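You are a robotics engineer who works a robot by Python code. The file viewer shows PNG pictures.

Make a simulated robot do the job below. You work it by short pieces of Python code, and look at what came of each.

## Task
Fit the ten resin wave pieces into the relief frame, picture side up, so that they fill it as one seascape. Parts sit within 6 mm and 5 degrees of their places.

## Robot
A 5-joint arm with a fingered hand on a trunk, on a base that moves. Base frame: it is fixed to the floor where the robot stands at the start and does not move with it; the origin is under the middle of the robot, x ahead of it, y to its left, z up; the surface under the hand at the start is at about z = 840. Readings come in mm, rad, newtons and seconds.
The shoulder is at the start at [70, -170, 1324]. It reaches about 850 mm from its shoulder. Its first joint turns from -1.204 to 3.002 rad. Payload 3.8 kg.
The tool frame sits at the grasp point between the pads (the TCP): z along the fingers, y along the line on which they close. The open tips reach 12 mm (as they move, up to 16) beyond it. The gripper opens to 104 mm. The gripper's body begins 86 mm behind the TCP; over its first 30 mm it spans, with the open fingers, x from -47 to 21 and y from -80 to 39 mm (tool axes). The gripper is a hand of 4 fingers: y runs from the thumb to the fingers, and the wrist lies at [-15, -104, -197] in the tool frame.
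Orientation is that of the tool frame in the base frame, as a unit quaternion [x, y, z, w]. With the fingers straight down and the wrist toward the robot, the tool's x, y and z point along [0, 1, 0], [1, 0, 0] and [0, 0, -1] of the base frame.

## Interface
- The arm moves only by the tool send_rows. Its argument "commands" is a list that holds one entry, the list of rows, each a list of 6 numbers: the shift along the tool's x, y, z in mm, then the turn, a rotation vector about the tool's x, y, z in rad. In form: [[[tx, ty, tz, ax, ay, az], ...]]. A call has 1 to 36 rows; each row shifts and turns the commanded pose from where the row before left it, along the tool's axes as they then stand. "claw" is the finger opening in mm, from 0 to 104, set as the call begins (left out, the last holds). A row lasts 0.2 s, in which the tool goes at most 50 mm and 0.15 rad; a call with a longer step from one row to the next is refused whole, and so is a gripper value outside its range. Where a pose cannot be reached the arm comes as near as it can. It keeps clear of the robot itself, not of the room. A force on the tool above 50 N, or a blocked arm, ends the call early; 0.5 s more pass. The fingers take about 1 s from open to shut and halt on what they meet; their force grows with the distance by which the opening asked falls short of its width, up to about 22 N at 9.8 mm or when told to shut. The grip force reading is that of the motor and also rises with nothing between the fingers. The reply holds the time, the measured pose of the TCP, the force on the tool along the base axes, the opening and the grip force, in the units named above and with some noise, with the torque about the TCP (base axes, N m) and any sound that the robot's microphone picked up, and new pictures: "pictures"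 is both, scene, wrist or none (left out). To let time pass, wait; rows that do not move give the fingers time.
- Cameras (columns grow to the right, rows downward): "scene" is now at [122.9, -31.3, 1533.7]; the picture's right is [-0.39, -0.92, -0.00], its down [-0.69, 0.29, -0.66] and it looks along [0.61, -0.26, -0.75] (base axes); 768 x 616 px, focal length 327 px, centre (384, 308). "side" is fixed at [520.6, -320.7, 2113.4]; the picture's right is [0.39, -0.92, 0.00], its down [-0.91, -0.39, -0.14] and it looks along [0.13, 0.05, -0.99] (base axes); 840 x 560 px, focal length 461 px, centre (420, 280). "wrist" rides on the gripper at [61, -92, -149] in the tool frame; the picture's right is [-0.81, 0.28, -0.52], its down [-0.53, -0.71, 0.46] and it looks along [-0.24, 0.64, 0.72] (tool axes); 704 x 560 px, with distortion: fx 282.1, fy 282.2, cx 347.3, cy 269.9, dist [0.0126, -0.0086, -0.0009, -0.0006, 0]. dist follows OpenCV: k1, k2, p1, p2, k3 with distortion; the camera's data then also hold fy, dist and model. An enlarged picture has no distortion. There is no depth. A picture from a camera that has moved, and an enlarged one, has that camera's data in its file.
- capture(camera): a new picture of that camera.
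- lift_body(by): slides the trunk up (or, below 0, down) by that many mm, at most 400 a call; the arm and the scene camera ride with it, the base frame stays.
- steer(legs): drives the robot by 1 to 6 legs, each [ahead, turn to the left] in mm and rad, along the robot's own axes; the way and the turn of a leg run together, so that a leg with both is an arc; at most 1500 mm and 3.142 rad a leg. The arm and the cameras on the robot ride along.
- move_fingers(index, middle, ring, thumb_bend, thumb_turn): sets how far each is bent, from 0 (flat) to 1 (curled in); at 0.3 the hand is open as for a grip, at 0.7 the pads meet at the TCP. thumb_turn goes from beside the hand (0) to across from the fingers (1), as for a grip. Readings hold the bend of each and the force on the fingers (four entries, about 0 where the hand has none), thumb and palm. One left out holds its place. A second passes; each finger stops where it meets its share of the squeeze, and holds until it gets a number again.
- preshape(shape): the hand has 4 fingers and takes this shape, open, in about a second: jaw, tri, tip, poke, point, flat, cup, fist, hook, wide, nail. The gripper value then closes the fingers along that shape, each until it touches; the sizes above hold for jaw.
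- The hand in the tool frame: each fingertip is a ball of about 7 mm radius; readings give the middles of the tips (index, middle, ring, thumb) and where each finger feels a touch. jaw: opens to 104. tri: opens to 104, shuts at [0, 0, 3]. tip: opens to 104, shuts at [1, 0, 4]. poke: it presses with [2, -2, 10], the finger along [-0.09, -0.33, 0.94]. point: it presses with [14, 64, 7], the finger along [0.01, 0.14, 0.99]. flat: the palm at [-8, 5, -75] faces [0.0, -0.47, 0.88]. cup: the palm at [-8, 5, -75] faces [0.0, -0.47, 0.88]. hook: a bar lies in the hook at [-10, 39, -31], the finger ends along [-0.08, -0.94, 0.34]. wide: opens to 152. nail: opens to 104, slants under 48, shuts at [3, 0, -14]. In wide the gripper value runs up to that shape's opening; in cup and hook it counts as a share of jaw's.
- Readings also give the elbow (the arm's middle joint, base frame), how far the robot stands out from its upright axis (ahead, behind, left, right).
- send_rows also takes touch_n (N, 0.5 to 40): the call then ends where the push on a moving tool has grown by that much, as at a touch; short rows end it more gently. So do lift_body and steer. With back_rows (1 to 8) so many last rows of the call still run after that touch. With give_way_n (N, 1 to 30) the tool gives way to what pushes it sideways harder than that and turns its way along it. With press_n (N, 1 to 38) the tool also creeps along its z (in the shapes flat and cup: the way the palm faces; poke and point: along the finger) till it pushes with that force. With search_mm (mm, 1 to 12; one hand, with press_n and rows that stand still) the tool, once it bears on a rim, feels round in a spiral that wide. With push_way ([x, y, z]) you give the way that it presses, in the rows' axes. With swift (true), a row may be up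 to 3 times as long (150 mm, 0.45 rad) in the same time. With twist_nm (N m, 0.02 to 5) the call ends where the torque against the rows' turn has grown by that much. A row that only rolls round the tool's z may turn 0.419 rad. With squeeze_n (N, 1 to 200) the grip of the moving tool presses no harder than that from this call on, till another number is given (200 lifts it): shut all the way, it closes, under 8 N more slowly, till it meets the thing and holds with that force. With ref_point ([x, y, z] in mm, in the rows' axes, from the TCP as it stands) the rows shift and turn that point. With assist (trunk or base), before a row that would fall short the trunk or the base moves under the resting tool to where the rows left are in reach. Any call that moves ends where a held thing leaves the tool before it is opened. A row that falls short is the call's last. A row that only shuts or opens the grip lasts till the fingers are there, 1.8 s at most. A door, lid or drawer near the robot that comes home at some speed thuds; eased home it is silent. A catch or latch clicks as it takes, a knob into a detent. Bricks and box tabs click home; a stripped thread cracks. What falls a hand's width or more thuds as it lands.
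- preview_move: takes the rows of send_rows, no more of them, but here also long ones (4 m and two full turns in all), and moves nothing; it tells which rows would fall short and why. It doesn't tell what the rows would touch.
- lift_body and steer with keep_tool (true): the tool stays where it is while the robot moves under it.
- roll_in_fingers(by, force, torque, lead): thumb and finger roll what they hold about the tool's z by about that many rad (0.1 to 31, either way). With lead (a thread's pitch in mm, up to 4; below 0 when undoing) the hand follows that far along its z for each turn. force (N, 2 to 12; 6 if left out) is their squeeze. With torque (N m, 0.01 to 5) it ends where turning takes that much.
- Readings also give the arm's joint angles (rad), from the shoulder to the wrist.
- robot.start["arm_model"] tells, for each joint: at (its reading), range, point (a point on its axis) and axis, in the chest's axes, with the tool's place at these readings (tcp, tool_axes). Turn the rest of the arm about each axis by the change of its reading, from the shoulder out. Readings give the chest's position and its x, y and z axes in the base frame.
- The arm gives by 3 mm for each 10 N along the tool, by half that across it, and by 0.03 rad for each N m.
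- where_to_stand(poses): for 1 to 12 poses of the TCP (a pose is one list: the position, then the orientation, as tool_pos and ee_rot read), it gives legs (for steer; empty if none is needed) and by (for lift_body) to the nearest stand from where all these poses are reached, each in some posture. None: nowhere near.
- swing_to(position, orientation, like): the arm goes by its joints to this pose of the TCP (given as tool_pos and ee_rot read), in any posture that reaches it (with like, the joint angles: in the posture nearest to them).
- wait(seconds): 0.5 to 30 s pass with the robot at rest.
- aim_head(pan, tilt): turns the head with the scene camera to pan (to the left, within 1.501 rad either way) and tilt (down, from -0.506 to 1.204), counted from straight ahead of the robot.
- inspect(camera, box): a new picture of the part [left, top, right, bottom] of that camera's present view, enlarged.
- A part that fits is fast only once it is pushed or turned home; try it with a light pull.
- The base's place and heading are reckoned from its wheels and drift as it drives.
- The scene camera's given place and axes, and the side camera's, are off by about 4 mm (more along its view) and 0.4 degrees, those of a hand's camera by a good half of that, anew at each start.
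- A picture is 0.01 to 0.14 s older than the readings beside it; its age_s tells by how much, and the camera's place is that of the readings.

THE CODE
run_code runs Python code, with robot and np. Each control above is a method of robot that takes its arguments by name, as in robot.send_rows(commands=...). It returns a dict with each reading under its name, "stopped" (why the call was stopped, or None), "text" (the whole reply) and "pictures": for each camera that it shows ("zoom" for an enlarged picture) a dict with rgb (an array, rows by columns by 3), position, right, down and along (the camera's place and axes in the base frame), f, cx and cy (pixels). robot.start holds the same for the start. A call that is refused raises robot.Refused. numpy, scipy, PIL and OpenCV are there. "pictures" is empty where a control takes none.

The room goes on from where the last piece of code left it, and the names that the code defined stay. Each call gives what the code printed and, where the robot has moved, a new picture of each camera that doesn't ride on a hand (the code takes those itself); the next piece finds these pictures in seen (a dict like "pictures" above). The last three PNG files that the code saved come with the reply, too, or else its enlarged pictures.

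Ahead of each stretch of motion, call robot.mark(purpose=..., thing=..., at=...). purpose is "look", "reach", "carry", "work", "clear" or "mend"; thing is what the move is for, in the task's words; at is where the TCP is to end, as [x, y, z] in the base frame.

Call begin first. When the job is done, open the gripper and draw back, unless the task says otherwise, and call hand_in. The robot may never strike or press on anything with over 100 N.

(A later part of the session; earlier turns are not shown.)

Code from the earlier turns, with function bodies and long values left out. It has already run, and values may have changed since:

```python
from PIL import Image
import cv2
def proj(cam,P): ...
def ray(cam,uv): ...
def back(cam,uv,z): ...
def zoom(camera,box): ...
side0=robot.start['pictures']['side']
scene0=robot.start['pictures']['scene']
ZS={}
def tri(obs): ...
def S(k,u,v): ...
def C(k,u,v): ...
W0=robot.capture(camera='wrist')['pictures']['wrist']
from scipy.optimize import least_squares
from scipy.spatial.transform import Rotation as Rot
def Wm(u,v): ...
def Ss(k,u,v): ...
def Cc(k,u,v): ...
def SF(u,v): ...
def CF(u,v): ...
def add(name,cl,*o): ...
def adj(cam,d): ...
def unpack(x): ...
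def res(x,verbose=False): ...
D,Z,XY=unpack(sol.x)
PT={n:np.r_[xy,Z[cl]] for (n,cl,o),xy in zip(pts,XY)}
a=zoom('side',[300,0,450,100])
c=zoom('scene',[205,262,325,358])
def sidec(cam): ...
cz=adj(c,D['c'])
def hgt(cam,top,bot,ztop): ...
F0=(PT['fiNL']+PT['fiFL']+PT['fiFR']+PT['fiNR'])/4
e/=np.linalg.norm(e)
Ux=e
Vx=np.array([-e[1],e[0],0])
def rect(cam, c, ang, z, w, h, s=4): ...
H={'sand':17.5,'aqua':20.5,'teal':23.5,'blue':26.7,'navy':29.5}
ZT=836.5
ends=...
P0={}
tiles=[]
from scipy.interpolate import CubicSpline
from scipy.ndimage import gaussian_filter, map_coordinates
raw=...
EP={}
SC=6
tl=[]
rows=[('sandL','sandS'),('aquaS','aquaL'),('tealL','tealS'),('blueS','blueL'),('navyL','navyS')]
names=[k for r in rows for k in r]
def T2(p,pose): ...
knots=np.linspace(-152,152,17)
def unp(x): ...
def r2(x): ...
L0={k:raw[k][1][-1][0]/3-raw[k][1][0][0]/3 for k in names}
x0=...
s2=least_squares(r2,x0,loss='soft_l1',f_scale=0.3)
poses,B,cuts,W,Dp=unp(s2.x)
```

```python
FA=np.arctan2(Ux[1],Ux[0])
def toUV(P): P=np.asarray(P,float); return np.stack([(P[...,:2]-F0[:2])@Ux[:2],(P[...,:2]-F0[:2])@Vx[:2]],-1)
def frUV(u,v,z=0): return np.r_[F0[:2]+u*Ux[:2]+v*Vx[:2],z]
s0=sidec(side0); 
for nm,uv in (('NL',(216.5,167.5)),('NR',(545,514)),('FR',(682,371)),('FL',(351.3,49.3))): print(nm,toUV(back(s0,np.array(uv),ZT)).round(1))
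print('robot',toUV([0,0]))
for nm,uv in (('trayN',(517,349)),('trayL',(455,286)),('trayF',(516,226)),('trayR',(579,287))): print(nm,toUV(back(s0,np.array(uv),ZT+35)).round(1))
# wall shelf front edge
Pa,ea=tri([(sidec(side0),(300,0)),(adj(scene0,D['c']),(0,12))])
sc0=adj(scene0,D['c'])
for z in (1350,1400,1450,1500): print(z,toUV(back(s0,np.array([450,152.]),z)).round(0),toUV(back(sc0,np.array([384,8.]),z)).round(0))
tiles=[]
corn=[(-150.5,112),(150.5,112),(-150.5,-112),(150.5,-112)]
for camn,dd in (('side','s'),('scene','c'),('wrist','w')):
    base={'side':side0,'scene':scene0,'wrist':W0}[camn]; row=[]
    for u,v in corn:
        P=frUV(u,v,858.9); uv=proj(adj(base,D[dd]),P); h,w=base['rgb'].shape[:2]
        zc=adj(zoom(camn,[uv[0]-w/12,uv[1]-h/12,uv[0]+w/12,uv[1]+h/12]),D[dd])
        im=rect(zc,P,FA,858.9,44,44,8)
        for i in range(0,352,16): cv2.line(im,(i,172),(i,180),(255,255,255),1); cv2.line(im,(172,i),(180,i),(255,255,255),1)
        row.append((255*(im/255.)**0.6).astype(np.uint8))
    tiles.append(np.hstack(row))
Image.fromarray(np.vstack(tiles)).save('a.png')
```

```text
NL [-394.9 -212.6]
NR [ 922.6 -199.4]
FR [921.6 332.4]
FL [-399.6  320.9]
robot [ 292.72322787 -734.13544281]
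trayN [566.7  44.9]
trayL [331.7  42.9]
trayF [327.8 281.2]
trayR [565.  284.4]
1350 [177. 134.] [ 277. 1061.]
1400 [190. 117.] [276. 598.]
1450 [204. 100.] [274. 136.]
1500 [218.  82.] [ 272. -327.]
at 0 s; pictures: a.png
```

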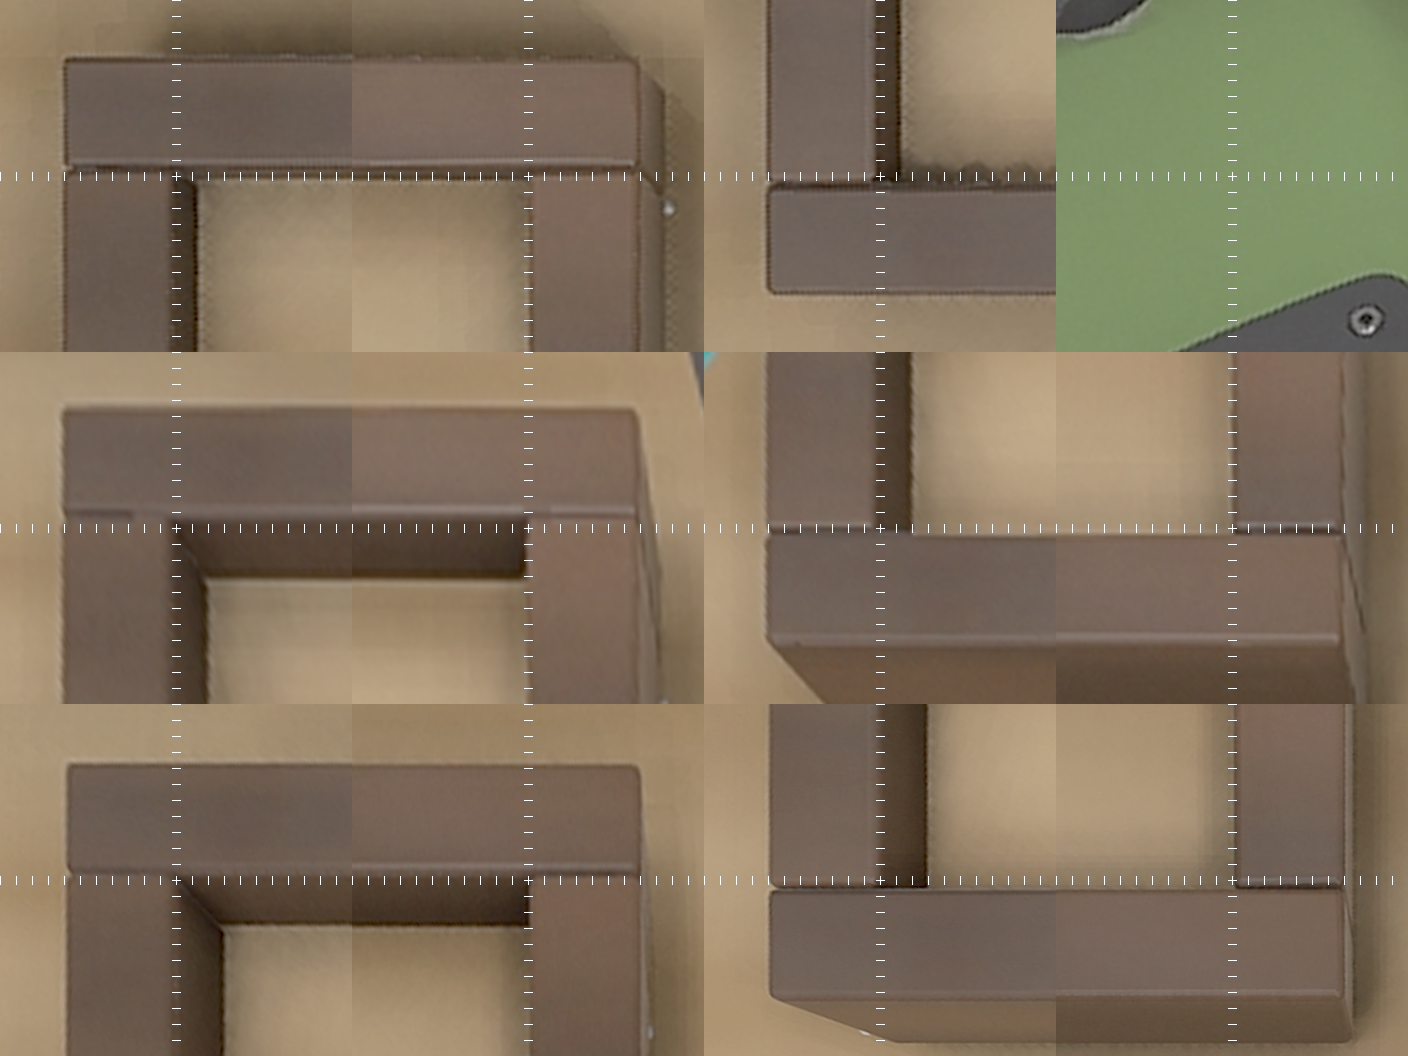

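```python
zb=zoom('side',[190,340,430,520]); Image.fromarray(zb['rgb']).save('a.png')
zc=zoom('scene',[90,350,480,616]); Image.fromarray(zc['rgb']).save('b.png')
for z in (100,200,300):
    print(z,[back(s0,np.array(uv,float),z)[:2].round(0).tolist() for uv in [(226,432),(249,383),(300,362),(352,380),(367,425),(338,487),(292,503)]])
AM=robot.start['arm_model']; JI=[0,1,3,5,6]
Q0=np.array(AM['at'])[JI]; QR=np.array(AM['range'])[JI]; JP=np.array(AM['point'])[JI]; JA=np.array(AM['axis'])[JI]; JA/=np.linalg.norm(JA,axis=1)[:,None]
TCP0=np.array(AM['tcp']); R0=np.array(AM['tool_axes']).T; U_,_,V_=np.linalg.svd(R0); R0=U_@V_
def rodr(a,t):
    K=np.array([[0,-a[2],a[1]],[a[2],0,-a[0]],[-a[1],a[0],0]]); return np.eye(3)+np.sin(t)*K+(1-np.cos(t))*K@K
def fk(q,full=False):
    R=np.eye(3); p=np.zeros(3); js=[]; ax=[]
    for i in range(5):
        js.append(R@JP[i]+p); ax.append(R@JA[i])
        Ri=rodr(JA[i],q[i]-Q0[i]); p=p+R@(JP[i]-Ri@JP[i]); R=R@Ri
    return (R@TCP0+p,R@R0,js,ax) if full else (R@TCP0+p,R@R0)
print(fk(Q0,True)); print('wrist in tool',R0.T@(JP[3]-TCP0),'roll axis',R0.T@JA[4])
print(fk(np.zeros(5),True))
help(robot.where_to_stand); help(robot.preview_move)
```

```text
100 [[-146.0, 294.0], [75.0, 294.0], [241.0, 131.0], [261.0, -106.0], [116.0, -241.0], [-159.0, -233.0], [-292.0, -84.0]]
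200 [[-113.0, 264.0], [97.0, 264.0], [255.0, 109.0], [274.0, -117.0], [136.0, -245.0], [-125.0, -237.0], [-251.0, -96.0]]
300 [[-80.0, 233.0], [119.0, 233.0], [269.0, 86.0], [287.0, -127.0], [156.0, -249.0], [-91.0, -242.0], [-211.0, -108.0]]
(array([ 577.7, -155.2, -207. ]), array([[ 9.00068749e-04,  9.99999590e-01,  9.93698623e-05],
       [ 9.99998615e-01, -8.99928749e-04, -1.40004305e-03],
       [-1.39995305e-03,  1.00629860e-04, -9.99999015e-01]]), [array([ 6.990e+01, -1.003e+02,  1.000e-01]), array([ 6.990e+01, -1.694e+02,  1.000e-01]), array([ 309. , -170. , -242.8]), array([ 473.2, -169.8,   -9.8]), array([ 506.3, -169.9,  -53.7])], [array([ 0.00000000e+00, -9.99999995e-01,  9.99999995e-05]), array([-7.70837907e-01, -1.00004918e-04, -6.37031327e-01]), array([-0.001     , -0.99999852,  0.0014    ]), array([-0.001     , -0.99999852,  0.0014    ]), array([ 0.60188542, -0.00169996, -0.79858065])])
wrist in tool [ -14.97010771 -104.46697399 -197.18974928] roll axis [-4.02427815e-05  6.01806339e-01  7.98642053e-01]
(array([  34.50270131, -154.54095216, -843.29308281]), array([[ 3.29282359e-05,  7.98588466e-01, -6.01877447e-01],
       [ 9.99999994e-01, -9.18678317e-05, -6.71837020e-05],
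       [-1.08945306e-04, -6.01877441e-01, -7.98588464e-01]]), [array([ 6.990e+01, -1.003e+02,  1.000e-01]), array([ 6.98955982e+01, -1.69400000e+02,  1.01583462e-01]), array([  99.47167113, -169.47656974, -339.44934062]), array([  69.76014967, -169.48821642, -622.94167801]), array([  69.76550403, -169.50295434, -677.92194496])], [array([ 0.00000000e+00, -9.99999995e-01,  9.99999995e-05]), array([-9.99999999e-01, -3.63028737e-05, -1.08846830e-05]), array([ 5.73020340e-05, -9.99999984e-01,  1.69119540e-04]), array([ 5.73020340e-05, -9.99999984e-01,  1.69119540e-04]), array([-8.90409699e-05, -1.49185154e-04, -9.99999985e-01])])
Help on function call in module __main__:

call(**given)

Help on function call in module __main__:

call(**given)
at 0 s; pictures: a.png, b.png
```

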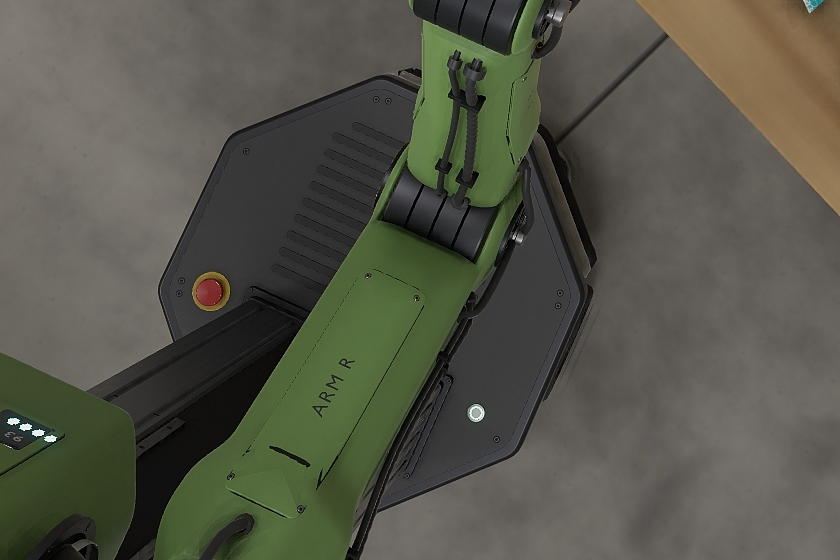

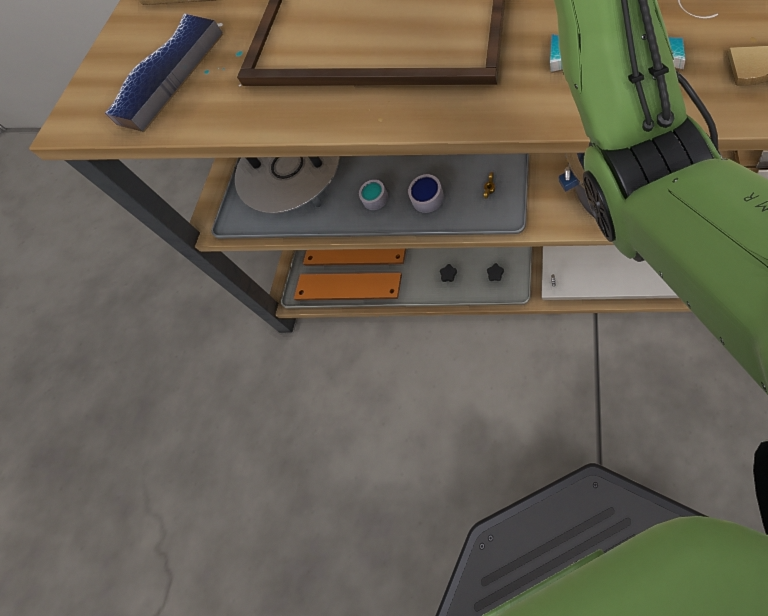

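```python
def Rdown(psi):
    c,s=np.cos(psi),np.sin(psi); y=np.array([c,s,0]); z=np.array([0,0,-1.]); return np.stack([np.cross(y,z),y,z],1)
WT=np.array([-15,-104.4,-197.2]); AT=np.array([0,0.6018,0.7986]); SH=np.array([69.9,-169.5,0.1])
def Ry(t): c,s=np.cos(t),np.sin(t); return np.array([[c,0,-s],[0,1,0],[s,0,c]])   # about -y
def Rx(t): c,s=np.cos(t),np.sin(t); return np.array([[1,0,0],[0,c,s],[0,-s,c]])   # about -x
RT0=np.array([[0,0.7986,-0.6018],[1,0,0],[0,-0.6018,-0.7986]])
def fam(R,q1,q4):
    # all postures with the tool orientation R (chest axes) for given q1,q4
    a=Ry(q1).T@(R@AT); q2=np.arctan2(-a[1],-a[2]); out=[]
    for q2 in (q2,q2+np.pi,q2-np.pi):
        if not QR[1,0]<=q2<=QR[1,1]: continue
        M=Ry(q1)@Rx(q2); a2=M.T@(R@AT); th=np.arctan2(a2[0],-a2[2]); q6=(th-q4+np.pi)%(2*np.pi)-np.pi
        N=(M@Ry(th)).T@R@RT0.T; q7=np.arctan2(N[0,1],N[0,0])
        el=SH+M@np.array([29.6,0,-339.5]); w=el+M@Ry(q4)@np.array([-29.7,0,-283.5])
        out.append((np.array([q1,q2,q4,q6,q7]),w-R@WT,el))
    return out
t=fam(Rdown(-0.7),0.8,1.2)[0]; print(t, fk(t[0]),Rdown(-0.7))
import matplotlib; matplotlib.use('Agg'); import matplotlib.pyplot as plt
psis=[35,20,0,-20,-40,-60,-80,-100,-120,-140,-160,-172,172,160,140,90]
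fig,axs=plt.subplots(4,4,figsize=(16,14))
for ax,ps in zip(axs.flat,psis):
    R=Rdown(np.radians(ps)); L=[]
    for q1 in np.arange(-1.1,2.9,0.04):
        for q4 in np.arange(0.15,2.45,0.05):
            for q,p,el in fam(R,q1,q4):
                cz_=870-p[2]
                if abs(q[3])<1.95 and abs(q[4])<2.98 and 950<cz_<1480 and el[2]+cz_>930: L.append([p[0],p[1],cz_])
    L=np.array(L)
    if len(L): s=ax.scatter(-L[:,1],L[:,0],c=L[:,2],s=5,vmin=950,vmax=1480,cmap='jet')
    ax.add_patch(plt.Circle((0,0),330,fill=False)); ax.set_xlim(-400,900); ax.set_ylim(-300,900); ax.set_aspect('equal'); ax.set_title(str(ps)); ax.grid()
plt.tight_layout(); plt.savefig('a.png',dpi=90)
```

```text
(array([ 0.8       ,  0.41223354,  1.2       , -1.45496179,  0.48232309]), array([ 665.48422113, -413.55630647, -294.00069832]), array([ 313.66293275, -305.52297071, -195.38348793])) (array([ 665.53046936, -413.57606128, -294.0222266 ]), array([[ 6.44285196e-01,  7.64785321e-01, -9.93498427e-06],
       [ 7.64785318e-01, -6.44285194e-01, -8.23914785e-05],
       [-6.94127566e-05,  4.54854798e-05, -9.99999997e-01]])) [[ 0.64421769  0.76484219  0.        ]
 [ 0.76484219 -0.64421769  0.        ]
 [ 0.          0.         -1.        ]]
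Traceback (most recent call last):
  File "code13", line 19, in <module>
    import matplotlib; matplotlib.use('Agg'); import matplotlib.pyplot as plt
    ^^^^^^^^^^^^^^^^^
ModuleNotFoundError: No module named 'matplotlib'
at 0 s; pictures: none, as the robot has not moved
```

```python
psis=[35,20,0,-20,-40,-60,-80,-100,-120,-140,-160,-172,172,160,140,90]
tl=[]
for ps in psis:
    R=Rdown(np.radians(ps)); im=np.full((340,360,3),255,np.uint8); f=lambda x,y:(int((400-y)*0.27),int((950-x)*0.27))
    for g in range(-900,1000,100):
        cv2.line(im,f(g,400),f(g,-950),(220,220,220) if g else (0,0,0),1); cv2.line(im,f(950,g),f(-400,g),(220,220,220) if g else (0,0,0),1)
    for q1 in np.arange(-1.1,2.9,0.05):
        for q4 in np.arange(0.15,2.45,0.06):
            for q,p,el in fam(R,q1,q4):
                cz_=870-p[2]
                if abs(q[3])<1.95 and abs(q[4])<2.98 and 950<cz_<1480 and el[2]+cz_>930:
                    col=cv2.applyColorMap(np.uint8([[(cz_-950)/530*255]]),cv2.COLORMAP_JET)[0,0,::-1].tolist(); cv2.circle(im,f(p[0],p[1]),2,col,-1)
    cv2.circle(im,f(0,0),int(330*.27),(0,0,0),1); cv2.putText(im,str(ps),(5,20),0,0.7,(0,0,0),2); tl.append(im)
Image.fromarray(np.vstack([np.hstack(tl[i:i+4]) for i in range(0,16,4)])).save('a.png')
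```

```text
at 0 s; pictures: a.png
```

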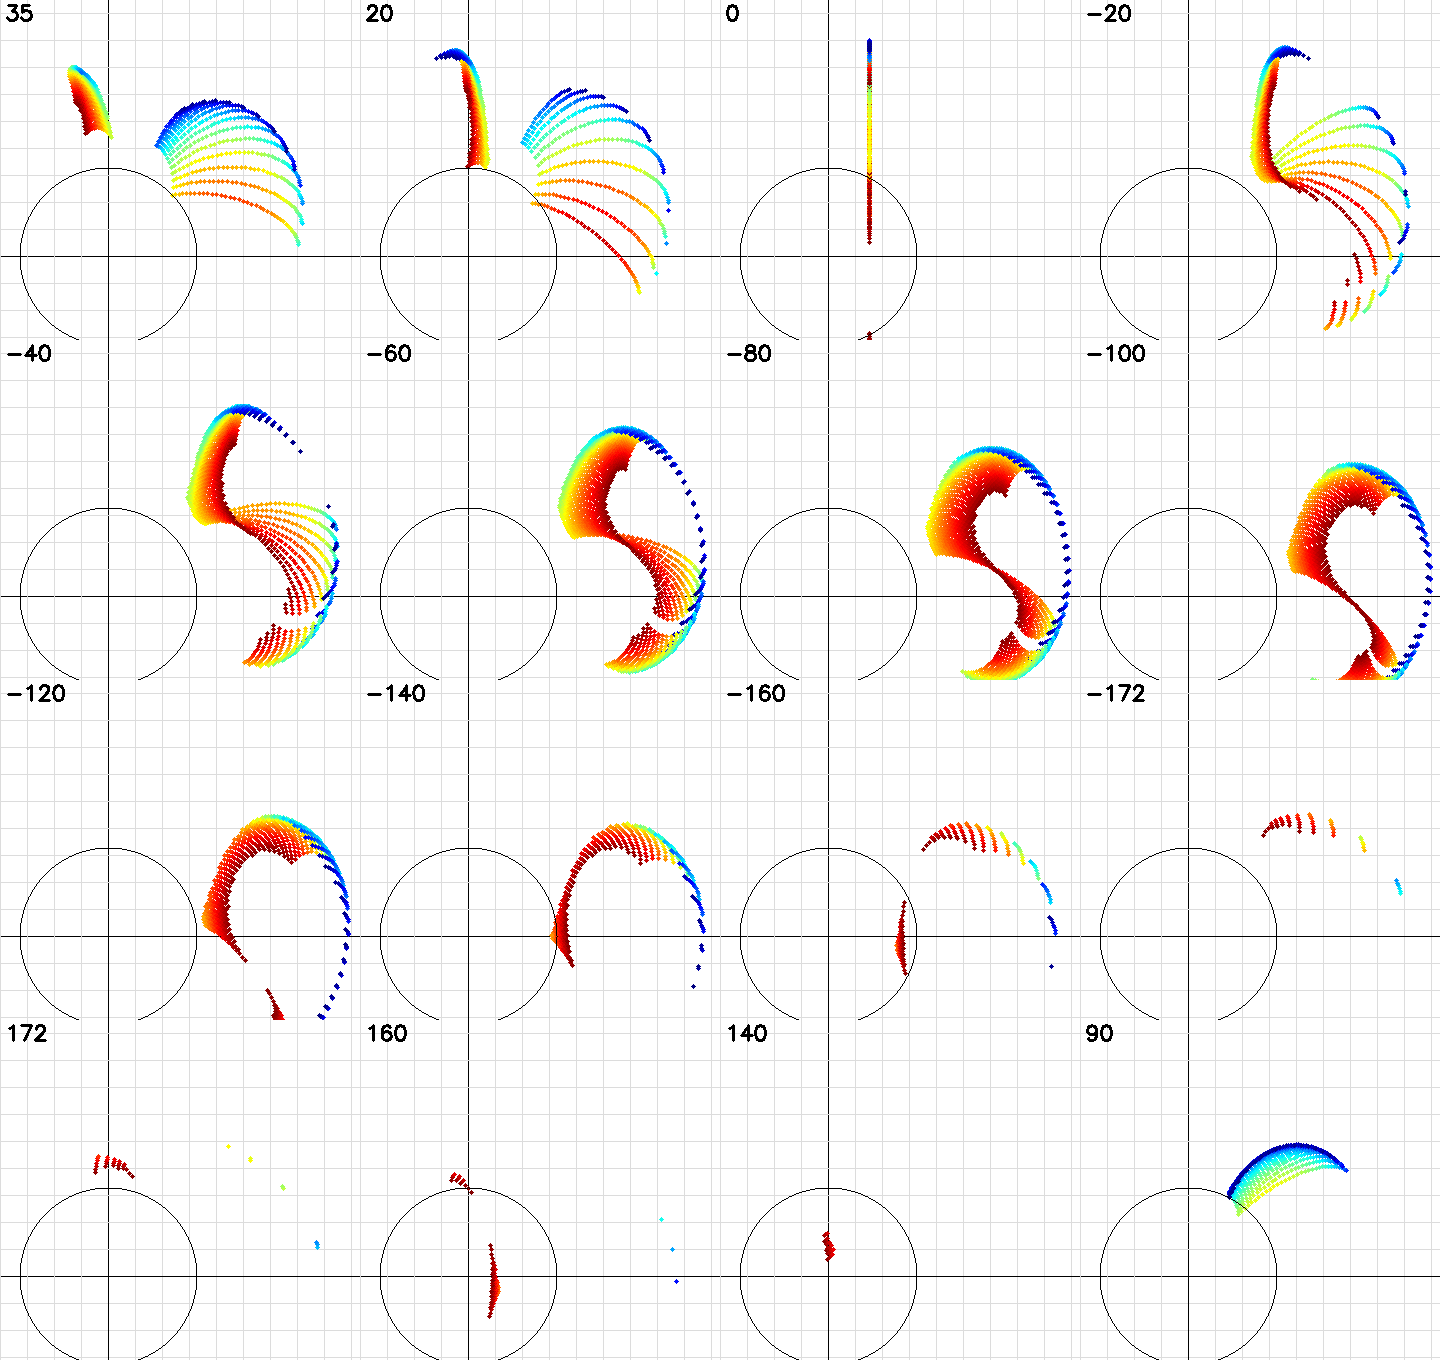

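```python
from scipy.optimize import brentq
print('cabinet', [toUV(back(sc0,np.array(uv,float),0)).round(0).tolist() for uv in [(688,370),(768,450),(655,366),(0,373),(100,370)]], [toUV(back(s0,np.array([720,515.]),z)).round(0).tolist() for z in (700,850,900)])
def armsol(p,R,sgn):
    w=p+R@WT-SH; a=R@AT; n=np.cross(a,w); n/=np.linalg.norm(n)+1e-12; n=n*sgn[0]
    # n = M@y ; q2 axis e=M@x
    e=np.cross(n,[0,1,0]); ne=np.linalg.norm(e)+1e-12; e=e/ne*sgn[1]
    M=np.stack([e,n,np.cross(e,n)],1)
    f=M.T@w-np.array([29.6,0,-339.5]); return np.hypot(f[0],f[2])-285.05,M,f
def qfrom(M,f,R):
    q1=np.arctan2(M[2,0],M[0,0]); m=Ry(q1).T@M; q2=np.arctan2(m[1,2],m[1,1])
    q4=np.arctan2(f[0],-f[2])-np.arctan2(-29.7,283.5)
    a2=M.T@(R@AT); th=np.arctan2(a2[0],-a2[2]); q6=(th-q4+np.pi)%(2*np.pi)-np.pi
    N=(M@Ry(th)).T@R@RT0.T; return np.array([q1,q2,q4,q6,np.arctan2(N[0,1],N[0,0])])
def margin(q): return np.minimum(q-QR[:,0],QR[:,1]-q).min()
def ik6(p,R,zr=(930,1487)):
    # p: x,y in robot axes, z above floor. returns (chest z, q)
    out=[]; zs=np.linspace(zr[0],zr[1],30)
    for sgn in ((1,1),(1,-1),(-1,1),(-1,-1)):
        g=lambda z:armsol(p-np.array([0,0,z]),R,sgn)[0]
        v=[g(z) for z in zs]
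        for i in range(len(zs)-1):
            if v[i]*v[i+1]<0:
                z=brentq(g,zs[i],zs[i+1]); e,M,f=armsol(p-np.array([0,0,z]),R,sgn); q=qfrom(M,f,R)
                if abs(e)<0.01 and margin(q)>0: out.append((z,q))
    return out
for ps,ys in ((-90,(-400,-450,-500,-550,-620,-740,-790)),(93,(-430,-480)),(0,(-500,-580)),(-105,(-790,))):
    for y in ys:
        print('psi',ps,'y',y)
        for x in range(150,560,50):
            for z,q in ik6(np.array([x,y,865.]),Rdown(np.radians(ps))): print('   x',x,'cz',round(z),q.round(2),'m',margin(q).round(2))
```

```text
cabinet [[1884.0, 290.0], [1990.0, -121.0], [1723.0, 315.0], [-1778.0, 294.0], [-1254.0, 309.0]] [[1328.0, 157.0], [1228.0, 127.0], [1195.0, 117.0]]
psi -90 y -400
   x 150 cz 1322 [-0.96  0.92  2.36 -1.65  2.28] m 0.15
   x 200 cz 1331 [-0.72  0.79  2.28 -1.72  2.06] m 0.24
   x 250 cz 1324 [-0.52  0.72  2.22 -1.81  1.9 ] m 0.2
   x 300 cz 1301 [-0.32  0.67  2.18 -1.92  1.77] m 0.09
psi -90 y -450
   x 150 cz 1380 [-0.91  0.89  2.08 -1.4   2.23] m 0.24
   x 200 cz 1392 [-0.7   0.78  1.99 -1.45  2.04] m 0.45
   x 250 cz 1390 [-0.52  0.71  1.93 -1.52  1.9 ] m 0.49
   x 300 cz 1374 [-0.35  0.68  1.88 -1.6   1.79] m 0.4
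   x 350 cz 1343 [-0.18  0.65  1.85 -1.71  1.68] m 0.3
   x 400 cz 1290 [ 0.02  0.65  1.84 -1.86  1.56] m 0.15
psi -90 y -500
   x 150 cz 1431 [-0.81  0.83  1.79 -1.17  2.14] m 0.34
   x 200 cz 1444 [-0.62  0.75  1.7  -1.22  1.97] m 0.54
   x 250 cz 1442 [-0.45  0.7   1.63 -1.27  1.85] m 0.7
   x 300 cz 1428 [-0.3   0.67  1.59 -1.35  1.75] m 0.66
   x 350 cz 1402 [-0.15  0.65  1.56 -1.44  1.66] m 0.57
   x 400 cz 1359 [ 0.01  0.65  1.55 -1.56  1.57] m 0.45
   x 450 cz 1288 [ 0.2   0.66  1.56 -1.72  1.45] m 0.28
psi -90 y -550
   x 150 cz 1479 [-0.66  0.76  1.46 -0.95  2.01] m 0.49
   x 250 cz 1486 [-0.34  0.67  1.3  -1.04  1.78] m 0.82
   x 300 cz 1471 [-0.2   0.66  1.27 -1.11  1.69] m 0.9
   x 350 cz 1445 [-0.06  0.65  1.25 -1.2   1.61] m 0.81
   x 400 cz 1405 [ 0.07  0.65  1.25 -1.31  1.53] m 0.7
   x 450 cz 1344 [ 0.23  0.66  1.27 -1.45  1.43] m 0.55
   x 500 cz 1222 [ 0.46  0.7   1.36 -1.72  1.28] m 0.29
psi -90 y -620
   x 350 cz 1479 [ 0.16  0.65  0.73 -0.86  1.48] m 0.7
   x 400 cz 1437 [ 0.26  0.66  0.78 -0.99  1.41] m 0.74
   x 450 cz 1375 [ 0.38  0.68  0.85 -1.15  1.33] m 0.81
   x 500 cz 1037 [ 0.86  0.86  1.25 -1.9   0.96] m 0.11
   x 500 cz 1270 [ 0.54  0.72  0.97 -1.4   1.22] m 0.61
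psi -90 y -740
   x 400 cz 1332 [ 0.84  0.84  0.04 -0.67  0.98] m 0.0
   x 450 cz 1012 [ 1.07  1.    0.83 -1.61  0.74] m 0.4
   x 450 cz 1261 [ 0.85  0.85  0.32 -0.96  0.97] m 0.28
psi -90 y -790
   x 400 cz 997 [ 1.17  1.1   0.67 -1.5   0.61] m 0.51
   x 400 cz 1220 [ 1.03  0.97  0.09 -0.85  0.78] m 0.06
psi 93 y -430
   x 400 cz 1215 [-1.09  2.15  1.33  1.05  0.69] m 0.06
   x 450 cz 1133 [-0.97  2.24  1.22  1.23  0.83] m 0.18
psi 93 y -480
   x 400 cz 1197 [-1.12  2.13  1.13  1.23  0.66] m 0.03
   x 450 cz 1102 [-1.    2.22  0.99  1.44  0.8 ] m 0.15
psi 0 y -500
   x 150 cz 1456 [-0.93  0.93  1.35  0.22  0.93] m 0.23
   x 200 cz 1429 [-0.93  1.05  1.46  0.11  1.05] m 0.23
   x 250 cz 1397 [-0.93  1.18  1.56  0.01  1.18] m 0.23
   x 300 cz 1361 [-0.93  1.34  1.62 -0.05  1.34] m 0.23
   x 350 cz 1324 [-0.93  1.52  1.65 -0.08  1.52] m 0.23
   x 400 cz 1286 [-0.93  1.7   1.64 -0.07  1.7 ] m 0.23
   x 450 cz 1247 [-0.93  1.88  1.6  -0.02  1.88] m 0.23
   x 500 cz 1206 [-0.93  2.04  1.51  0.06  2.04] m 0.23
   x 550 cz 1158 [-0.93  2.18  1.38  0.19  2.18] m 0.23
psi 0 y -580
   x 150 cz 1423 [-0.93  1.06  1.13  0.44  1.06] m 0.23
   x 200 cz 1401 [-0.93  1.16  1.23  0.35  1.16] m 0.23
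   x 250 cz 1374 [-0.93  1.28  1.3   0.27  1.28] m 0.23
   x 300 cz 1342 [-0.93  1.41  1.35  0.22  1.41] m 0.23
   x 350 cz 1307 [-0.93  1.55  1.37  0.2   1.55] m 0.23
   x 400 cz 1268 [-0.93  1.7   1.35  0.22  1.7 ] m 0.23
   x 450 cz 1224 [-0.93  1.85  1.3   0.27  1.85] m 0.23
   x 500 cz 1173 [-0.93  2.    1.21  0.36  2.  ] m 0.23
   x 550 cz 1106 [-0.93  2.14  1.05  0.52  2.14] m 0.23
psi -105 y -790
   x 350 cz 983 [ 1.07  1.17  0.79 -1.68  0.82] m 0.33
   x 350 cz 1261 [ 0.87  0.97  0.13 -0.92  1.09] m 0.1
at 0 s; pictures: none, as the robot has not moved
```

```python
zcs=adj(zc,D['c'])
print('leg foot',toUV(back(zcs,np.array([278,332.]),0)),toUV(back(zcs,np.array([293,333.]),0)))
for z in (80,120,160): print('low shelf',z,toUV(back(zcs,np.array([278,311.]),z)).round(0))
for z in (400,450,500): print('mid shelf',z,toUV(back(zcs,np.array([196,246.]),z)).round(0))
# piece models in picture coordinates (tight assembly), origin at the centroid
MOD={}
for j,(a,b) in enumerate(rows):
    for sd,k in enumerate((a,b)):
        x0_,x1_=(-W/2,cuts[j]) if sd==0 else (cuts[j],W/2)
        xs=np.linspace(x0_,x1_,int((x1_-x0_)/1)+1)
        lo=B[j-1](xs) if j>0 else np.full_like(xs,-Dp/2); hi=B[j](xs) if j<4 else np.full_like(xs,Dp/2)
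        w=hi-lo; cen=np.array([(xs*w).sum()/w.sum(),((hi+lo)/2*w).sum()/w.sum()])
        pp=poses[k]; dloc=T2(cen-pp[:2],[0,0,-pp[2]]); wc=T2(dloc,P0[k])
        MOD[k]=dict(xs=xs-cen[0],lo=lo-cen[1],hi=hi-cen[1],cen=cen,h=H[k[:4]],row=j,side=sd,world=np.array([wc[0],wc[1],P0[k][2]-pp[2]]),area=w.mean()*(x1_-x0_))
        m=MOD[k]; print(k,'target',cen.round(1),'now',toUV(m['world'][:2]).round(1),round((np.degrees(m['world'][2]-FA)+180)%360-180,1),'vol',round(m['area']*m['h']/1000),'w',[np.interp(x,m['xs'],m['hi']-m['lo']).round(0) for x in (-30,-15,0,15,30)])
def stands(U,V,gam,h,Vb=-520,z=865):
    out=[]
    hr=np.radians(h); fw=np.array([-np.sin(hr),np.cos(hr)]); lf=np.array([-fw[1],fw[0]])
    for Ub in np.arange(U-700,U+700,25):
        d=np.array([U-Ub,V-Vb]); p=np.array([d@fw,d@lf,z])
        if np.hypot(p[0],p[1])>920 or p[0]<-100 or p[1]>200: continue
        for cz_,q in ik6(p,Rdown(np.radians(gam-h)),(980,1410)):
            mg=min(margin(q),q[2]-0.3)
            if mg>0.1: out.append((round(Ub),round(cz_),round(mg,2),q.round(1).tolist()))
    return out
```

```text
leg foot [-395.39321738 -199.2402376 ] [-361.74928273 -201.43495693]
low shelf 80 [-373. -179.]
low shelf 120 [-355. -191.]
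low shelf 160 [-338. -202.]
mid shelf 400 [-409. -163.]
mid shelf 450 [-379. -183.]
mid shelf 500 [-349. -202.]
sandL target [-55.5 -87.3] now [565.1 -97.3] -177.1 vol 148 w [np.float64(49.0), np.float64(45.0), np.float64(40.0), np.float64(38.0), np.float64(39.0)]
sandS target [ 94.7 -88. ] now [-305.7   44.1] 4.3 vol 85 w [np.float64(41.0), np.float64(38.0), np.float64(39.0), np.float64(42.0), np.float64(47.0)]
aquaS target [-93.7 -43.7] now [655.8  47.5] 88.6 vol 99 w [np.float64(44.0), np.float64(44.0), np.float64(43.0), np.float64(41.0), np.float64(41.0)]
aquaL target [ 55.1 -43.3] now [ 785.2 -146. ] 0.3 vol 172 w [np.float64(38.0), np.float64(36.0), np.float64(39.0), np.float64(46.0), np.float64(53.0)]
tealL target [-62.2   0.4] now [321.5 -81.2] -1.3 vol 175 w [np.float64(39.0), np.float64(48.0), np.float64(55.0), np.float64(56.0), np.float64(51.0)]
tealS target [86.   0.9] now [-205.5  205.5] -178.8 vol 133 w [np.float64(52.0), np.float64(51.0), np.float64(48.0), np.float64(43.0), np.float64(41.0)]
blueS target [-103.4   44.3] now [-40.  258.8] -14.8 vol 122 w [np.float64(50.0), np.float64(55.0), np.float64(54.0), np.float64(47.0), np.float64(38.0)]
blueL target [51.2 45.3] now [801.6 105.5] -75.9 vol 236 w [np.float64(54.0), np.float64(48.0), np.float64(39.0), np.float64(34.0), np.float64(34.0)]
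navyL target [-68.6  88.5] now [-265.2 -109.1] -105.3 vol 204 w [np.float64(38.0), np.float64(42.0), np.float64(47.0), np.float64(50.0), np.float64(48.0)]
navyS target [79.6 88.5] now [210.8 237.7] -0.6 vol 172 w [np.float64(47.0), np.float64(49.0), np.float64(47.0), np.float64(42.0), np.float64(38.0)]
at 0 s; pictures: none, as the robot has not moved
```

```python
import time; t0=time.time()
jobs=[('place sand',0,-88,0),('place teal',0,0,0),('place navy',0,88,0),('sandL',566,-96,183),('sandS',-307,47,5),('aquaS',661,48,88.5),('aquaL',787,-148,0),('tealL',322,-85,-1),('tealS',-206,210,1.6),('blueS',-36,256,-15),('blueL',800,107,-76),('navyL',-264,-109,-105),('navyS',213,238,0)]
for nm,U,V,g in jobs:
    print(nm)
    for h in (-20,15,30,45,60,75,90,105):
        s=stands(U,V,g,h)
        if s:
            b=max(s,key=lambda t:t[2]); print('   h',h,'Ub',s[0][0],'..',s[-1][0],'cz',min(t[1] for t in s),max(t[1] for t in s),'best',b)
print(time.time()-t0)
```

```text
place sand
   h -20 Ub -575 .. -200 cz 1010 1371 best (-225, 1261, np.float64(0.17), [0.1, -0.2, 2.0, -1.5, -0.4])
   h 15 Ub -700 .. -125 cz 1178 1360 best (-125, 1328, np.float64(0.33), [-0.3, 0.3, 2.2, -1.3, 0.4])
   h 30 Ub -625 .. -100 cz 1308 1390 best (-575, 1390, np.float64(0.34), [-0.8, 1.1, 0.7, 0.5, 1.5])
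   h 75 Ub 75 .. 175 cz 1278 1305 best (150, 1293, np.float64(0.15), [-0.6, 0.8, 2.4, -1.8, 1.8])
   h 90 Ub 150 .. 375 cz 1290 1372 best (225, 1372, np.float64(0.43), [-0.6, 0.7, 2.1, -1.6, 2.0])
   h 105 Ub 500 .. 600 cz 1230 1409 best (500, 1409, np.float64(0.55), [0.1, 0.6, 1.2, -1.5, 1.7])
place teal
   h -20 Ub -250 .. -225 cz 1184 1349 best (-250, 1184, np.float64(0.19), [0.5, -0.2, 1.8, -1.7, -0.3])
   h 15 Ub -650 .. -100 cz 1164 1314 best (-100, 1314, np.float64(0.54), [-0.0, 0.2, 2.0, -1.3, 0.3])
   h 30 Ub -625 .. -25 cz 1244 1386 best (-75, 1380, np.float64(0.63), [-0.2, 0.4, 1.9, -1.1, 0.7])
   h 45 Ub -625 .. 75 cz 1077 1406 best (-75, 1399, np.float64(0.62), [-0.5, 0.7, 1.9, -1.0, 1.3])
   h 60 Ub -25 .. 175 cz 1234 1375 best (25, 1374, np.float64(0.52), [-0.6, 0.8, 2.0, -1.2, 1.6])
   h 75 Ub 50 .. 300 cz 1271 1403 best (175, 1388, np.float64(0.65), [-0.4, 0.7, 1.9, -1.4, 1.6])
   h 90 Ub 375 .. 475 cz 1261 1403 best (375, 1403, np.float64(0.62), [-0.0, 0.6, 1.4, -1.4, 1.6])
   h 105 Ub 550 .. 625 cz 1136 1399 best (600, 1305, np.float64(0.51), [0.5, 0.8, 0.8, -1.4, 1.4])
place navy
   h -20 Ub -250 .. -225 cz 981 1396 best (-250, 1251, np.float64(0.19), [0.6, -0.2, 1.3, -1.3, -0.3])
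   h 15 Ub -600 .. -75 cz 1095 1404 best (-100, 1404, np.float64(0.57), [0.2, 0.2, 1.4, -1.0, 0.3])
   h 30 Ub -575 .. 0 cz 1205 1358 best (-25, 1358, np.float64(0.74), [0.1, 0.3, 1.6, -1.2, 0.6])
   h 45 Ub -575 .. 125 cz 998 1406 best (25, 1406, np.float64(0.9), [-0.1, 0.5, 1.6, -1.1, 0.9])
   h 60 Ub -100 .. 225 cz 1248 1403 best (125, 1403, np.float64(0.85), [-0.1, 0.6, 1.6, -1.2, 1.2])
   h 75 Ub 275 .. 375 cz 1218 1398 best (275, 1398, np.float64(0.77), [0.0, 0.6, 1.4, -1.2, 1.3])
   h 90 Ub 425 .. 500 cz 1269 1407 best (475, 1331, np.float64(0.67), [0.4, 0.7, 1.0, -1.3, 1.3])
   h 105 Ub 575 .. 600 cz 989 1232 best (600, 1063, np.float64(0.35), [0.9, 1.0, 0.8, -1.7, 1.0])
sandL
   h 75 Ub 866 .. 916 cz 1094 1206 best (891, 1162, np.float64(0.17), [-1.0, 2.4, 1.6, 1.0, 0.7])
   h 90 Ub 991 .. 1041 cz 1061 1181 best (1041, 1061, np.float64(0.26), [-0.9, 2.3, 1.1, 1.4, 0.9])
   h 105 Ub 1116 .. 1116 cz 1090 1090 best (1116, 1090, np.float64(0.16), [-1.0, 2.1, 0.8, 1.5, 0.9])
sandS
   h -20 Ub -532 .. -507 cz 1211 1348 best (-532, 1211, np.float64(0.14), [0.5, -0.3, 1.6, -1.5, -0.4])
   h 15 Ub -932 .. -382 cz 1100 1406 best (-382, 1406, np.float64(0.52), [0.1, 0.1, 1.5, -1.0, 0.2])
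   h 30 Ub -907 .. -282 cz 1206 1394 best (-332, 1394, np.float64(0.71), [-0.0, 0.3, 1.7, -1.1, 0.5])
   h 45 Ub -807 .. -182 cz 1183 1404 best (-282, 1401, np.float64(0.8), [-0.2, 0.5, 1.7, -1.1, 0.9])
   h 60 Ub -357 .. -82 cz 1236 1408 best (-207, 1404, np.float64(0.8), [-0.3, 0.6, 1.7, -1.1, 1.2])
   h 75 Ub -57 .. 68 cz 1210 1400 best (-57, 1400, np.float64(0.76), [-0.1, 0.6, 1.6, -1.2, 1.4])
   h 90 Ub 118 .. 218 cz 1095 1405 best (118, 1405, np.float64(0.81), [0.2, 0.6, 1.1, -1.2, 1.4])
   h 105 Ub 268 .. 318 cz 994 1363 best (318, 1236, np.float64(0.35), [0.7, 0.8, 0.7, -1.3, 1.2])
aquaS
   h 15 Ub 236 .. 436 cz 1019 1113 best (386, 1102, np.float64(0.34), [-0.8, 2.2, 1.3, 1.0, 1.2])
   h 30 Ub 386 .. 661 cz 1030 1252 best (611, 1140, np.float64(0.37), [-0.7, 2.2, 1.8, 0.5, 1.4])
   h 45 Ub 536 .. 811 cz 1071 1314 best (761, 1159, np.float64(0.39), [-0.8, 2.2, 1.8, 0.3, 1.6])
   h 60 Ub 611 .. 986 cz 1027 1363 best (911, 1159, np.float64(0.37), [-0.8, 2.2, 1.8, 0.2, 1.8])
   h 75 Ub 411 .. 1136 cz 1044 1408 best (1086, 1124, np.float64(0.32), [-0.8, 2.2, 1.5, 0.3, 2.1])
   h 90 Ub 861 .. 1261 cz 1028 1409 best (861, 1409, np.float64(0.23), [-0.9, 1.1, 1.3, 0.3, 1.2])
   h 105 Ub 1011 .. 1311 cz 1065 1397 best (1011, 1397, np.float64(0.28), [-0.9, 1.1, 1.1, 0.3, 1.4])
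aquaL
   h -20 Ub 112 .. 612 cz 1000 1386 best (162, 1086, np.float64(0.33), [-0.8, 2.2, 1.3, 0.5, 2.0])
   h 15 Ub 87 .. 637 cz 1243 1410 best (612, 1384, np.float64(0.4), [-0.6, 0.4, 2.1, -1.0, 0.6])
   h 30 Ub 87 .. 187 cz 1024 1402 best (87, 1024, np.float64(0.21), [2.2, 1.8, 0.5, -1.8, -1.4])
   h 105 Ub 987 .. 1312 cz 1303 1409 best (1062, 1401, np.float64(0.4), [-0.7, 0.7, 2.0, -1.6, 2.2])
tealL
   h -20 Ub -253 .. 122 cz 1010 1397 best (97, 1289, np.float64(0.17), [0.1, -0.2, 2.0, -1.4, -0.4])
   h 15 Ub -378 .. 197 cz 1180 1400 best (172, 1400, np.float64(0.57), [-0.3, 0.3, 1.9, -1.0, 0.5])
   h 30 Ub -303 .. 222 cz 1290 1390 best (-253, 1390, np.float64(0.34), [-0.8, 1.1, 0.7, 0.5, 1.5])
   h 75 Ub 397 .. 497 cz 1282 1310 best (472, 1297, np.float64(0.17), [-0.6, 0.8, 2.3, -1.8, 1.8])
   h 90 Ub 472 .. 697 cz 1293 1377 best (522, 1377, np.float64(0.44), [-0.7, 0.8, 2.1, -1.5, 2.1])
   h 105 Ub 847 .. 922 cz 1226 1385 best (847, 1385, np.float64(0.5), [0.2, 0.6, 1.2, -1.5, 1.7])
tealS
   h -20 Ub -406 .. -406 cz 1053 1053 best (-406, 1053, np.float64(0.1), [1.4, -0.3, 0.5, -1.2, -0.1])
   h 15 Ub -281 .. -281 cz 1389 1389 best (-281, 1389, np.float64(0.32), [0.7, 0.1, 0.6, -0.7, 0.2])
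   h 30 Ub -206 .. -181 cz 1311 1401 best (-181, 1311, np.float64(0.69), [0.5, 0.3, 1.2, -1.1, 0.4])
   h 45 Ub -656 .. -56 cz 1008 1380 best (-81, 1318, np.float64(0.83), [0.5, 0.4, 1.2, -1.2, 0.7])
   h 60 Ub -581 .. 69 cz 1057 1395 best (44, 1297, np.float64(0.79), [0.5, 0.5, 1.1, -1.2, 0.8])
   h 75 Ub -456 .. 169 cz 1017 1408 best (169, 1280, np.float64(0.51), [0.7, 0.7, 0.8, -1.2, 0.9])
   h 90 Ub -256 .. 269 cz 986 1408 best (269, 1053, np.float64(0.48), [1.0, 1.0, 0.8, -1.5, 0.8])
   h 105 Ub 294 .. 319 cz 981 1067 best (294, 981, np.float64(0.31), [1.2, 1.3, 0.6, -1.5, 0.7])
blueS
   h 15 Ub -236 .. -211 cz 1075 1312 best (-211, 1194, np.float64(0.7), [0.9, 0.3, 1.0, -1.3, 0.3])
   h 30 Ub -161 .. -111 cz 983 1391 best (-111, 1285, np.float64(0.72), [0.6, 0.4, 1.0, -1.1, 0.6])
   h 45 Ub -36 .. 39 cz 992 1380 best (14, 1279, np.float64(0.74), [0.6, 0.6, 1.1, -1.3, 0.8])
   h 60 Ub 64 .. 164 cz 1003 1408 best (139, 1289, np.float64(0.67), [0.6, 0.7, 1.0, -1.3, 1.0])
   h 75 Ub 214 .. 264 cz 981 1360 best (264, 1272, np.float64(0.4), [0.7, 0.8, 0.7, -1.2, 1.1])
   h 90 Ub 339 .. 364 cz 1004 1190 best (364, 1081, np.float64(0.37), [1.0, 1.0, 0.7, -1.5, 1.0])
   h 105 Ub 389 .. 389 cz 1014 1014 best (389, 1014, np.float64(0.16), [1.1, 1.3, 0.5, -1.5, 0.9])
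blueL
   h 15 Ub 175 .. 400 cz 988 1320 best (325, 1310, np.float64(0.63), [0.5, 0.7, 0.9, -1.3, 1.3])
   h 30 Ub 500 .. 575 cz 1275 1396 best (500, 1396, np.float64(0.58), [0.2, 0.7, 1.1, -1.4, 1.7])
   h 45 Ub 700 .. 700 cz 1378 1378 best (700, 1378, np.float64(0.25), [0.1, 0.6, 1.3, -1.8, 1.9])
   h 60 Ub 875 .. 875 cz 1379 1379 best (875, 1379, np.float64(0.15), [0.3, 0.6, 1.2, -1.9, 2.1])
   h 75 Ub 1025 .. 1050 cz 1350 1402 best (1025, 1402, np.float64(0.33), [0.5, 0.6, 0.7, -1.7, 2.2])
   h 90 Ub 1175 .. 1175 cz 1280 1280 best (1175, 1280, np.float64(0.17), [0.8, 0.8, 0.5, -1.8, 2.2])
navyL
   h 15 Ub -614 .. -614 cz 1382 1382 best (-614, 1382, np.float64(0.11), [-0.1, 0.6, 1.7, -1.9, 2.1])
navyS
   h 15 Ub 138 .. 138 cz 1296 1296 best (138, 1296, np.float64(0.54), [0.8, 0.2, 0.8, -1.0, 0.2])
   h 30 Ub 213 .. 238 cz 987 1367 best (238, 1268, np.float64(0.71), [0.7, 0.3, 1.1, -1.2, 0.4])
   h 45 Ub 313 .. 363 cz 1071 1363 best (338, 1297, np.float64(0.76), [0.6, 0.4, 1.1, -1.1, 0.6])
   h 60 Ub -137 .. 463 cz 1008 1380 best (463, 1272, np.float64(0.68), [0.6, 0.6, 1.0, -1.2, 0.8])
   h 75 Ub -37 .. 588 cz 998 1353 best (588, 1220, np.float64(0.46), [0.8, 0.7, 0.8, -1.2, 0.9])
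   h 90 Ub 638 .. 663 cz 986 1051 best (638, 986, np.float64(0.39), [1.1, 1.1, 0.8, -1.6, 0.7])
   h 105 Ub 688 .. 688 cz 1001 1001 best (688, 1001, np.float64(0.19), [1.2, 1.3, 0.5, -1.4, 0.7])
33.1709303855896
at 0 s; pictures: none, as the robot has not moved
```

```python
def show(r): print({k:v for k,v in r.items() if k not in('pictures','text')} if 'text' not in r else r['text'])
for rows_ in ([[0,0,100,0,0,0]],[[-10,0,100,0,0,0]],[[-30,0,100,0,0,0]],[[-200,0,100,0,0,0.7]]):
    r=robot.preview_move(commands=[rows_]); print(rows_); print(r); print()
def pose7(p,R): return list(map(float,p))+list(map(float,Rot.from_matrix(R).as_quat()))
m=MOD['sandL']
print(robot.where_to_stand(poses=[pose7(np.r_[m['world'][:2],860],Rdown(m['world'][2]+np.pi/2))]))
print(stands(86,0,180,90),stands(86,0,180,75),stands(86,0,180,82))
```

```text
[[0, 0, 100, 0, 0, 0]]
{'stopped': None, 'text': 'every row is in reach\nfingertips at the last pose, as now bent (base frame): [[636.0, -150.0, 1014.0], [637.0, -167.0, 1013.0], [637.0, -184.0, 1017.0], [519.0, -155.0, 1015.0]]', 'every row is in reach': '', 'fingertips at the last pose, as now bent (base frame)': [[636.0, -150.0, 1014.0], [637.0, -167.0, 1013.0], [637.0, -184.0, 1017.0], [519.0, -155.0, 1015.0]], 'pictures': {}}

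[[-10, 0, 100, 0, 0, 0]]
{'stopped': None, 'text': 'every row is in reach\nfingertips at the last pose, as now bent (base frame): [[636.0, -160.0, 1014.0], [637.0, -177.0, 1013.0], [637.0, -194.0, 1017.0], [519.0, -165.0, 1015.0]]', 'every row is in reach': '', 'fingertips at the last pose, as now bent (base frame)': [[636.0, -160.0, 1014.0], [637.0, -177.0, 1013.0], [637.0, -194.0, 1017.0], [519.0, -165.0, 1015.0]], 'pictures': {}}

[[-30, 0, 100, 0, 0, 0]]
{'stopped': None, 'text': "would fall short: row 1 (row 1: the arm can't take that pose from this posture; short by 82.0 mm and 0.017 rad; no clear posture reaches the last pose from here; with assist the robot looks for a place from which the rows are in reach)\nfingertips at the last pose, as now bent (base frame): [[636.0, -180.0, 1014.0], [637.0, -197.0, 1013.0], [637.0, -214.0, 1017.0], [519.0, -185.0, 1015.0]]", 'would fall short': "row 1 (row 1: the arm can't take that pose from this posture; short by 82.0 mm and 0.017 rad; no clear posture reaches the last pose from here; with assist the robot looks for a place from which the rows are in reach)", 'fingertips at the last pose, as now bent (base frame)': [[636.0, -180.0, 1014.0], [637.0, -197.0, 1013.0], [637.0, -214.0, 1017.0], [519.0, -185.0, 1015.0]], 'pictures': {}}

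[[-200, 0, 100, 0, 0, 0.7]]
{'stopped': None, 'text': 'every row is in reach\nfingertips at the last pose, as now bent (base frame): [[626.0, -388.0, 1014.0], [616.0, -402.0, 1013.0], [605.0, -415.0, 1017.0], [532.0, -317.0, 1015.0]]', 'every row is in reach': '', 'fingertips at the last pose, as now bent (base frame)': [[626.0, -388.0, 1014.0], [616.0, -402.0, 1013.0], [605.0, -415.0, 1017.0], [532.0, -317.0, 1015.0]], 'pictures': {}}

{'stopped': None, 'text': 'legs: None\nby: None', 'legs': None, 'by': None, 'pictures': {}}
[(536, 1026, np.float64(0.19), [-1.0, 2.2, 0.7, 1.7, 0.9])] [(411, 1141, np.float64(0.11), [-1.0, 2.3, 1.2, 1.3, 0.7]), (436, 1072, np.float64(0.19), [-0.9, 2.4, 1.1, 1.4, 0.8])] [(461, 1131, np.float64(0.11), [-1.0, 2.2, 1.1, 1.4, 0.7]), (486, 1058, np.float64(0.2), [-0.9, 2.3, 1.0, 1.5, 0.8])]
at 0 s; pictures: scene, side
```

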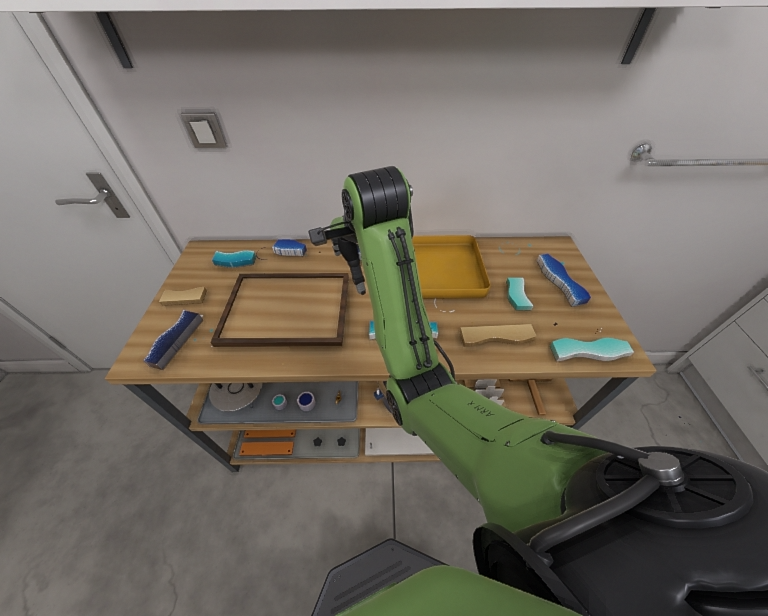

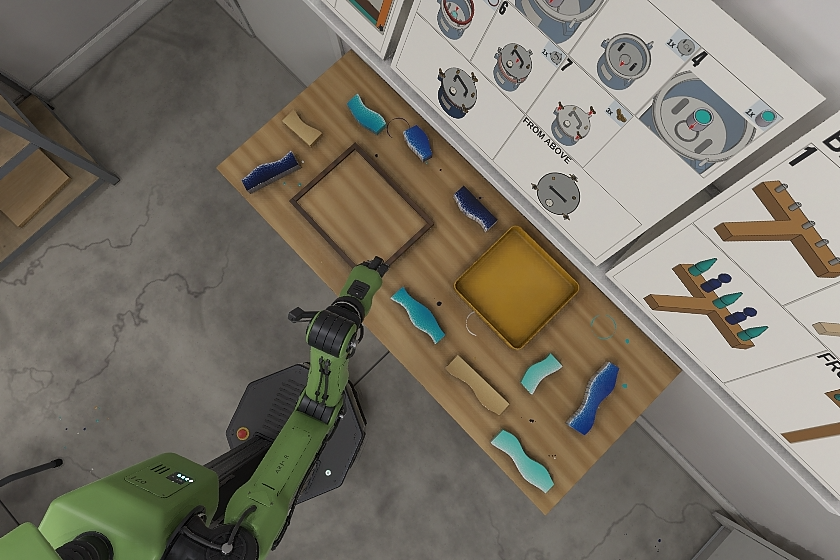

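```python
def rot2(t): c,s=np.cos(t),np.sin(t); return np.array([[c,-s],[s,c]])
def wrap(a): return (a+np.pi)%(2*np.pi)-np.pi
def tabdist(U,V):
    du=np.maximum(np.maximum(-398-U,U-923),0); dv=np.maximum(-206+0.01*(U-264)-V,0); return np.hypot(du,dv)
# library of postures with the hand straight down
LIB=[]
for ps in np.arange(-165,121,5.0):
    R=Rdown(np.radians(ps+0.01))
    for x in np.arange(100,830,25.):
        for y in np.arange(-830,150,25.):
            if not 400<np.hypot(x,y)<900: continue
            LIB.append((ps,x,y))
LIB=np.array(LIB); print(len(LIB))
def batch_sol(ps,x,y,zrel):
    c,s=np.cos(np.radians(ps+.01)),np.sin(np.radians(ps+.01))
    tx=np.stack([-s,c,0*c],-1); ty=np.stack([c,s,0*c],-1); tz=np.array([0,0,-1.])
    w=np.stack([x,y,zrel+0*x],-1)+tx*WT[0]+ty*WT[1]+tz*WT[2]-SH; a=ty*AT[1]+tz*AT[2]
    n=np.cross(a,w); n/=np.linalg.norm(n,axis=-1,keepdims=True); e=np.cross(n,[0,1,0]); e/=np.linalg.norm(e,axis=-1,keepdims=True); g=np.cross(e,n)
    we=(w*e).sum(-1); wg=(w*g).sum(-1)
    return {(s0_,s1):np.hypot(we*s0_*s1-29.6,wg*s1+339.5)-285.05 for s0_ in (1,-1) for s1 in (1,-1)}
zr=np.arange(-545,-130,15.); vals=[batch_sol(LIB[:,0],LIB[:,1],LIB[:,2],z) for z in zr]
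POST=[]
for sg in vals[0]:
    Vv=np.stack([v[sg] for v in vals],1); ii,jj=np.where(Vv[:,:-1]*Vv[:,1:]<0)
    for i,j in zip(ii,jj):
        if abs(Vv[i,j]-Vv[i,j+1])>60: continue
        z=zr[j]+15*Vv[i,j]/(Vv[i,j]-Vv[i,j+1]); ps,x,y=LIB[i]; R=Rdown(np.radians(ps+.01)); p=np.array([x,y,z])
        e,M,f=armsol(p,R,sg); q=qfrom(M,f,R)
        if abs(e)>2 or margin(q)<0.14 or q[2]<0.55 or q[0]>1.5: continue
        g=[(armsol(p+d,R,sg)[0]-e) for d in np.eye(3)]; sens=np.hypot(g[0],g[1])/abs(g[2])
        POST.append([ps,x,y,z,sens,min(margin(q),q[2]-0.35),*q])
POST=np.array(POST); print(POST.shape, np.percentile(POST[:,4],[10,50,90]))
```

```text
48024
(5499, 11) [0.76635637 1.34195612 3.68600544]
at 0 s; pictures: none, as the robot has not moved
```

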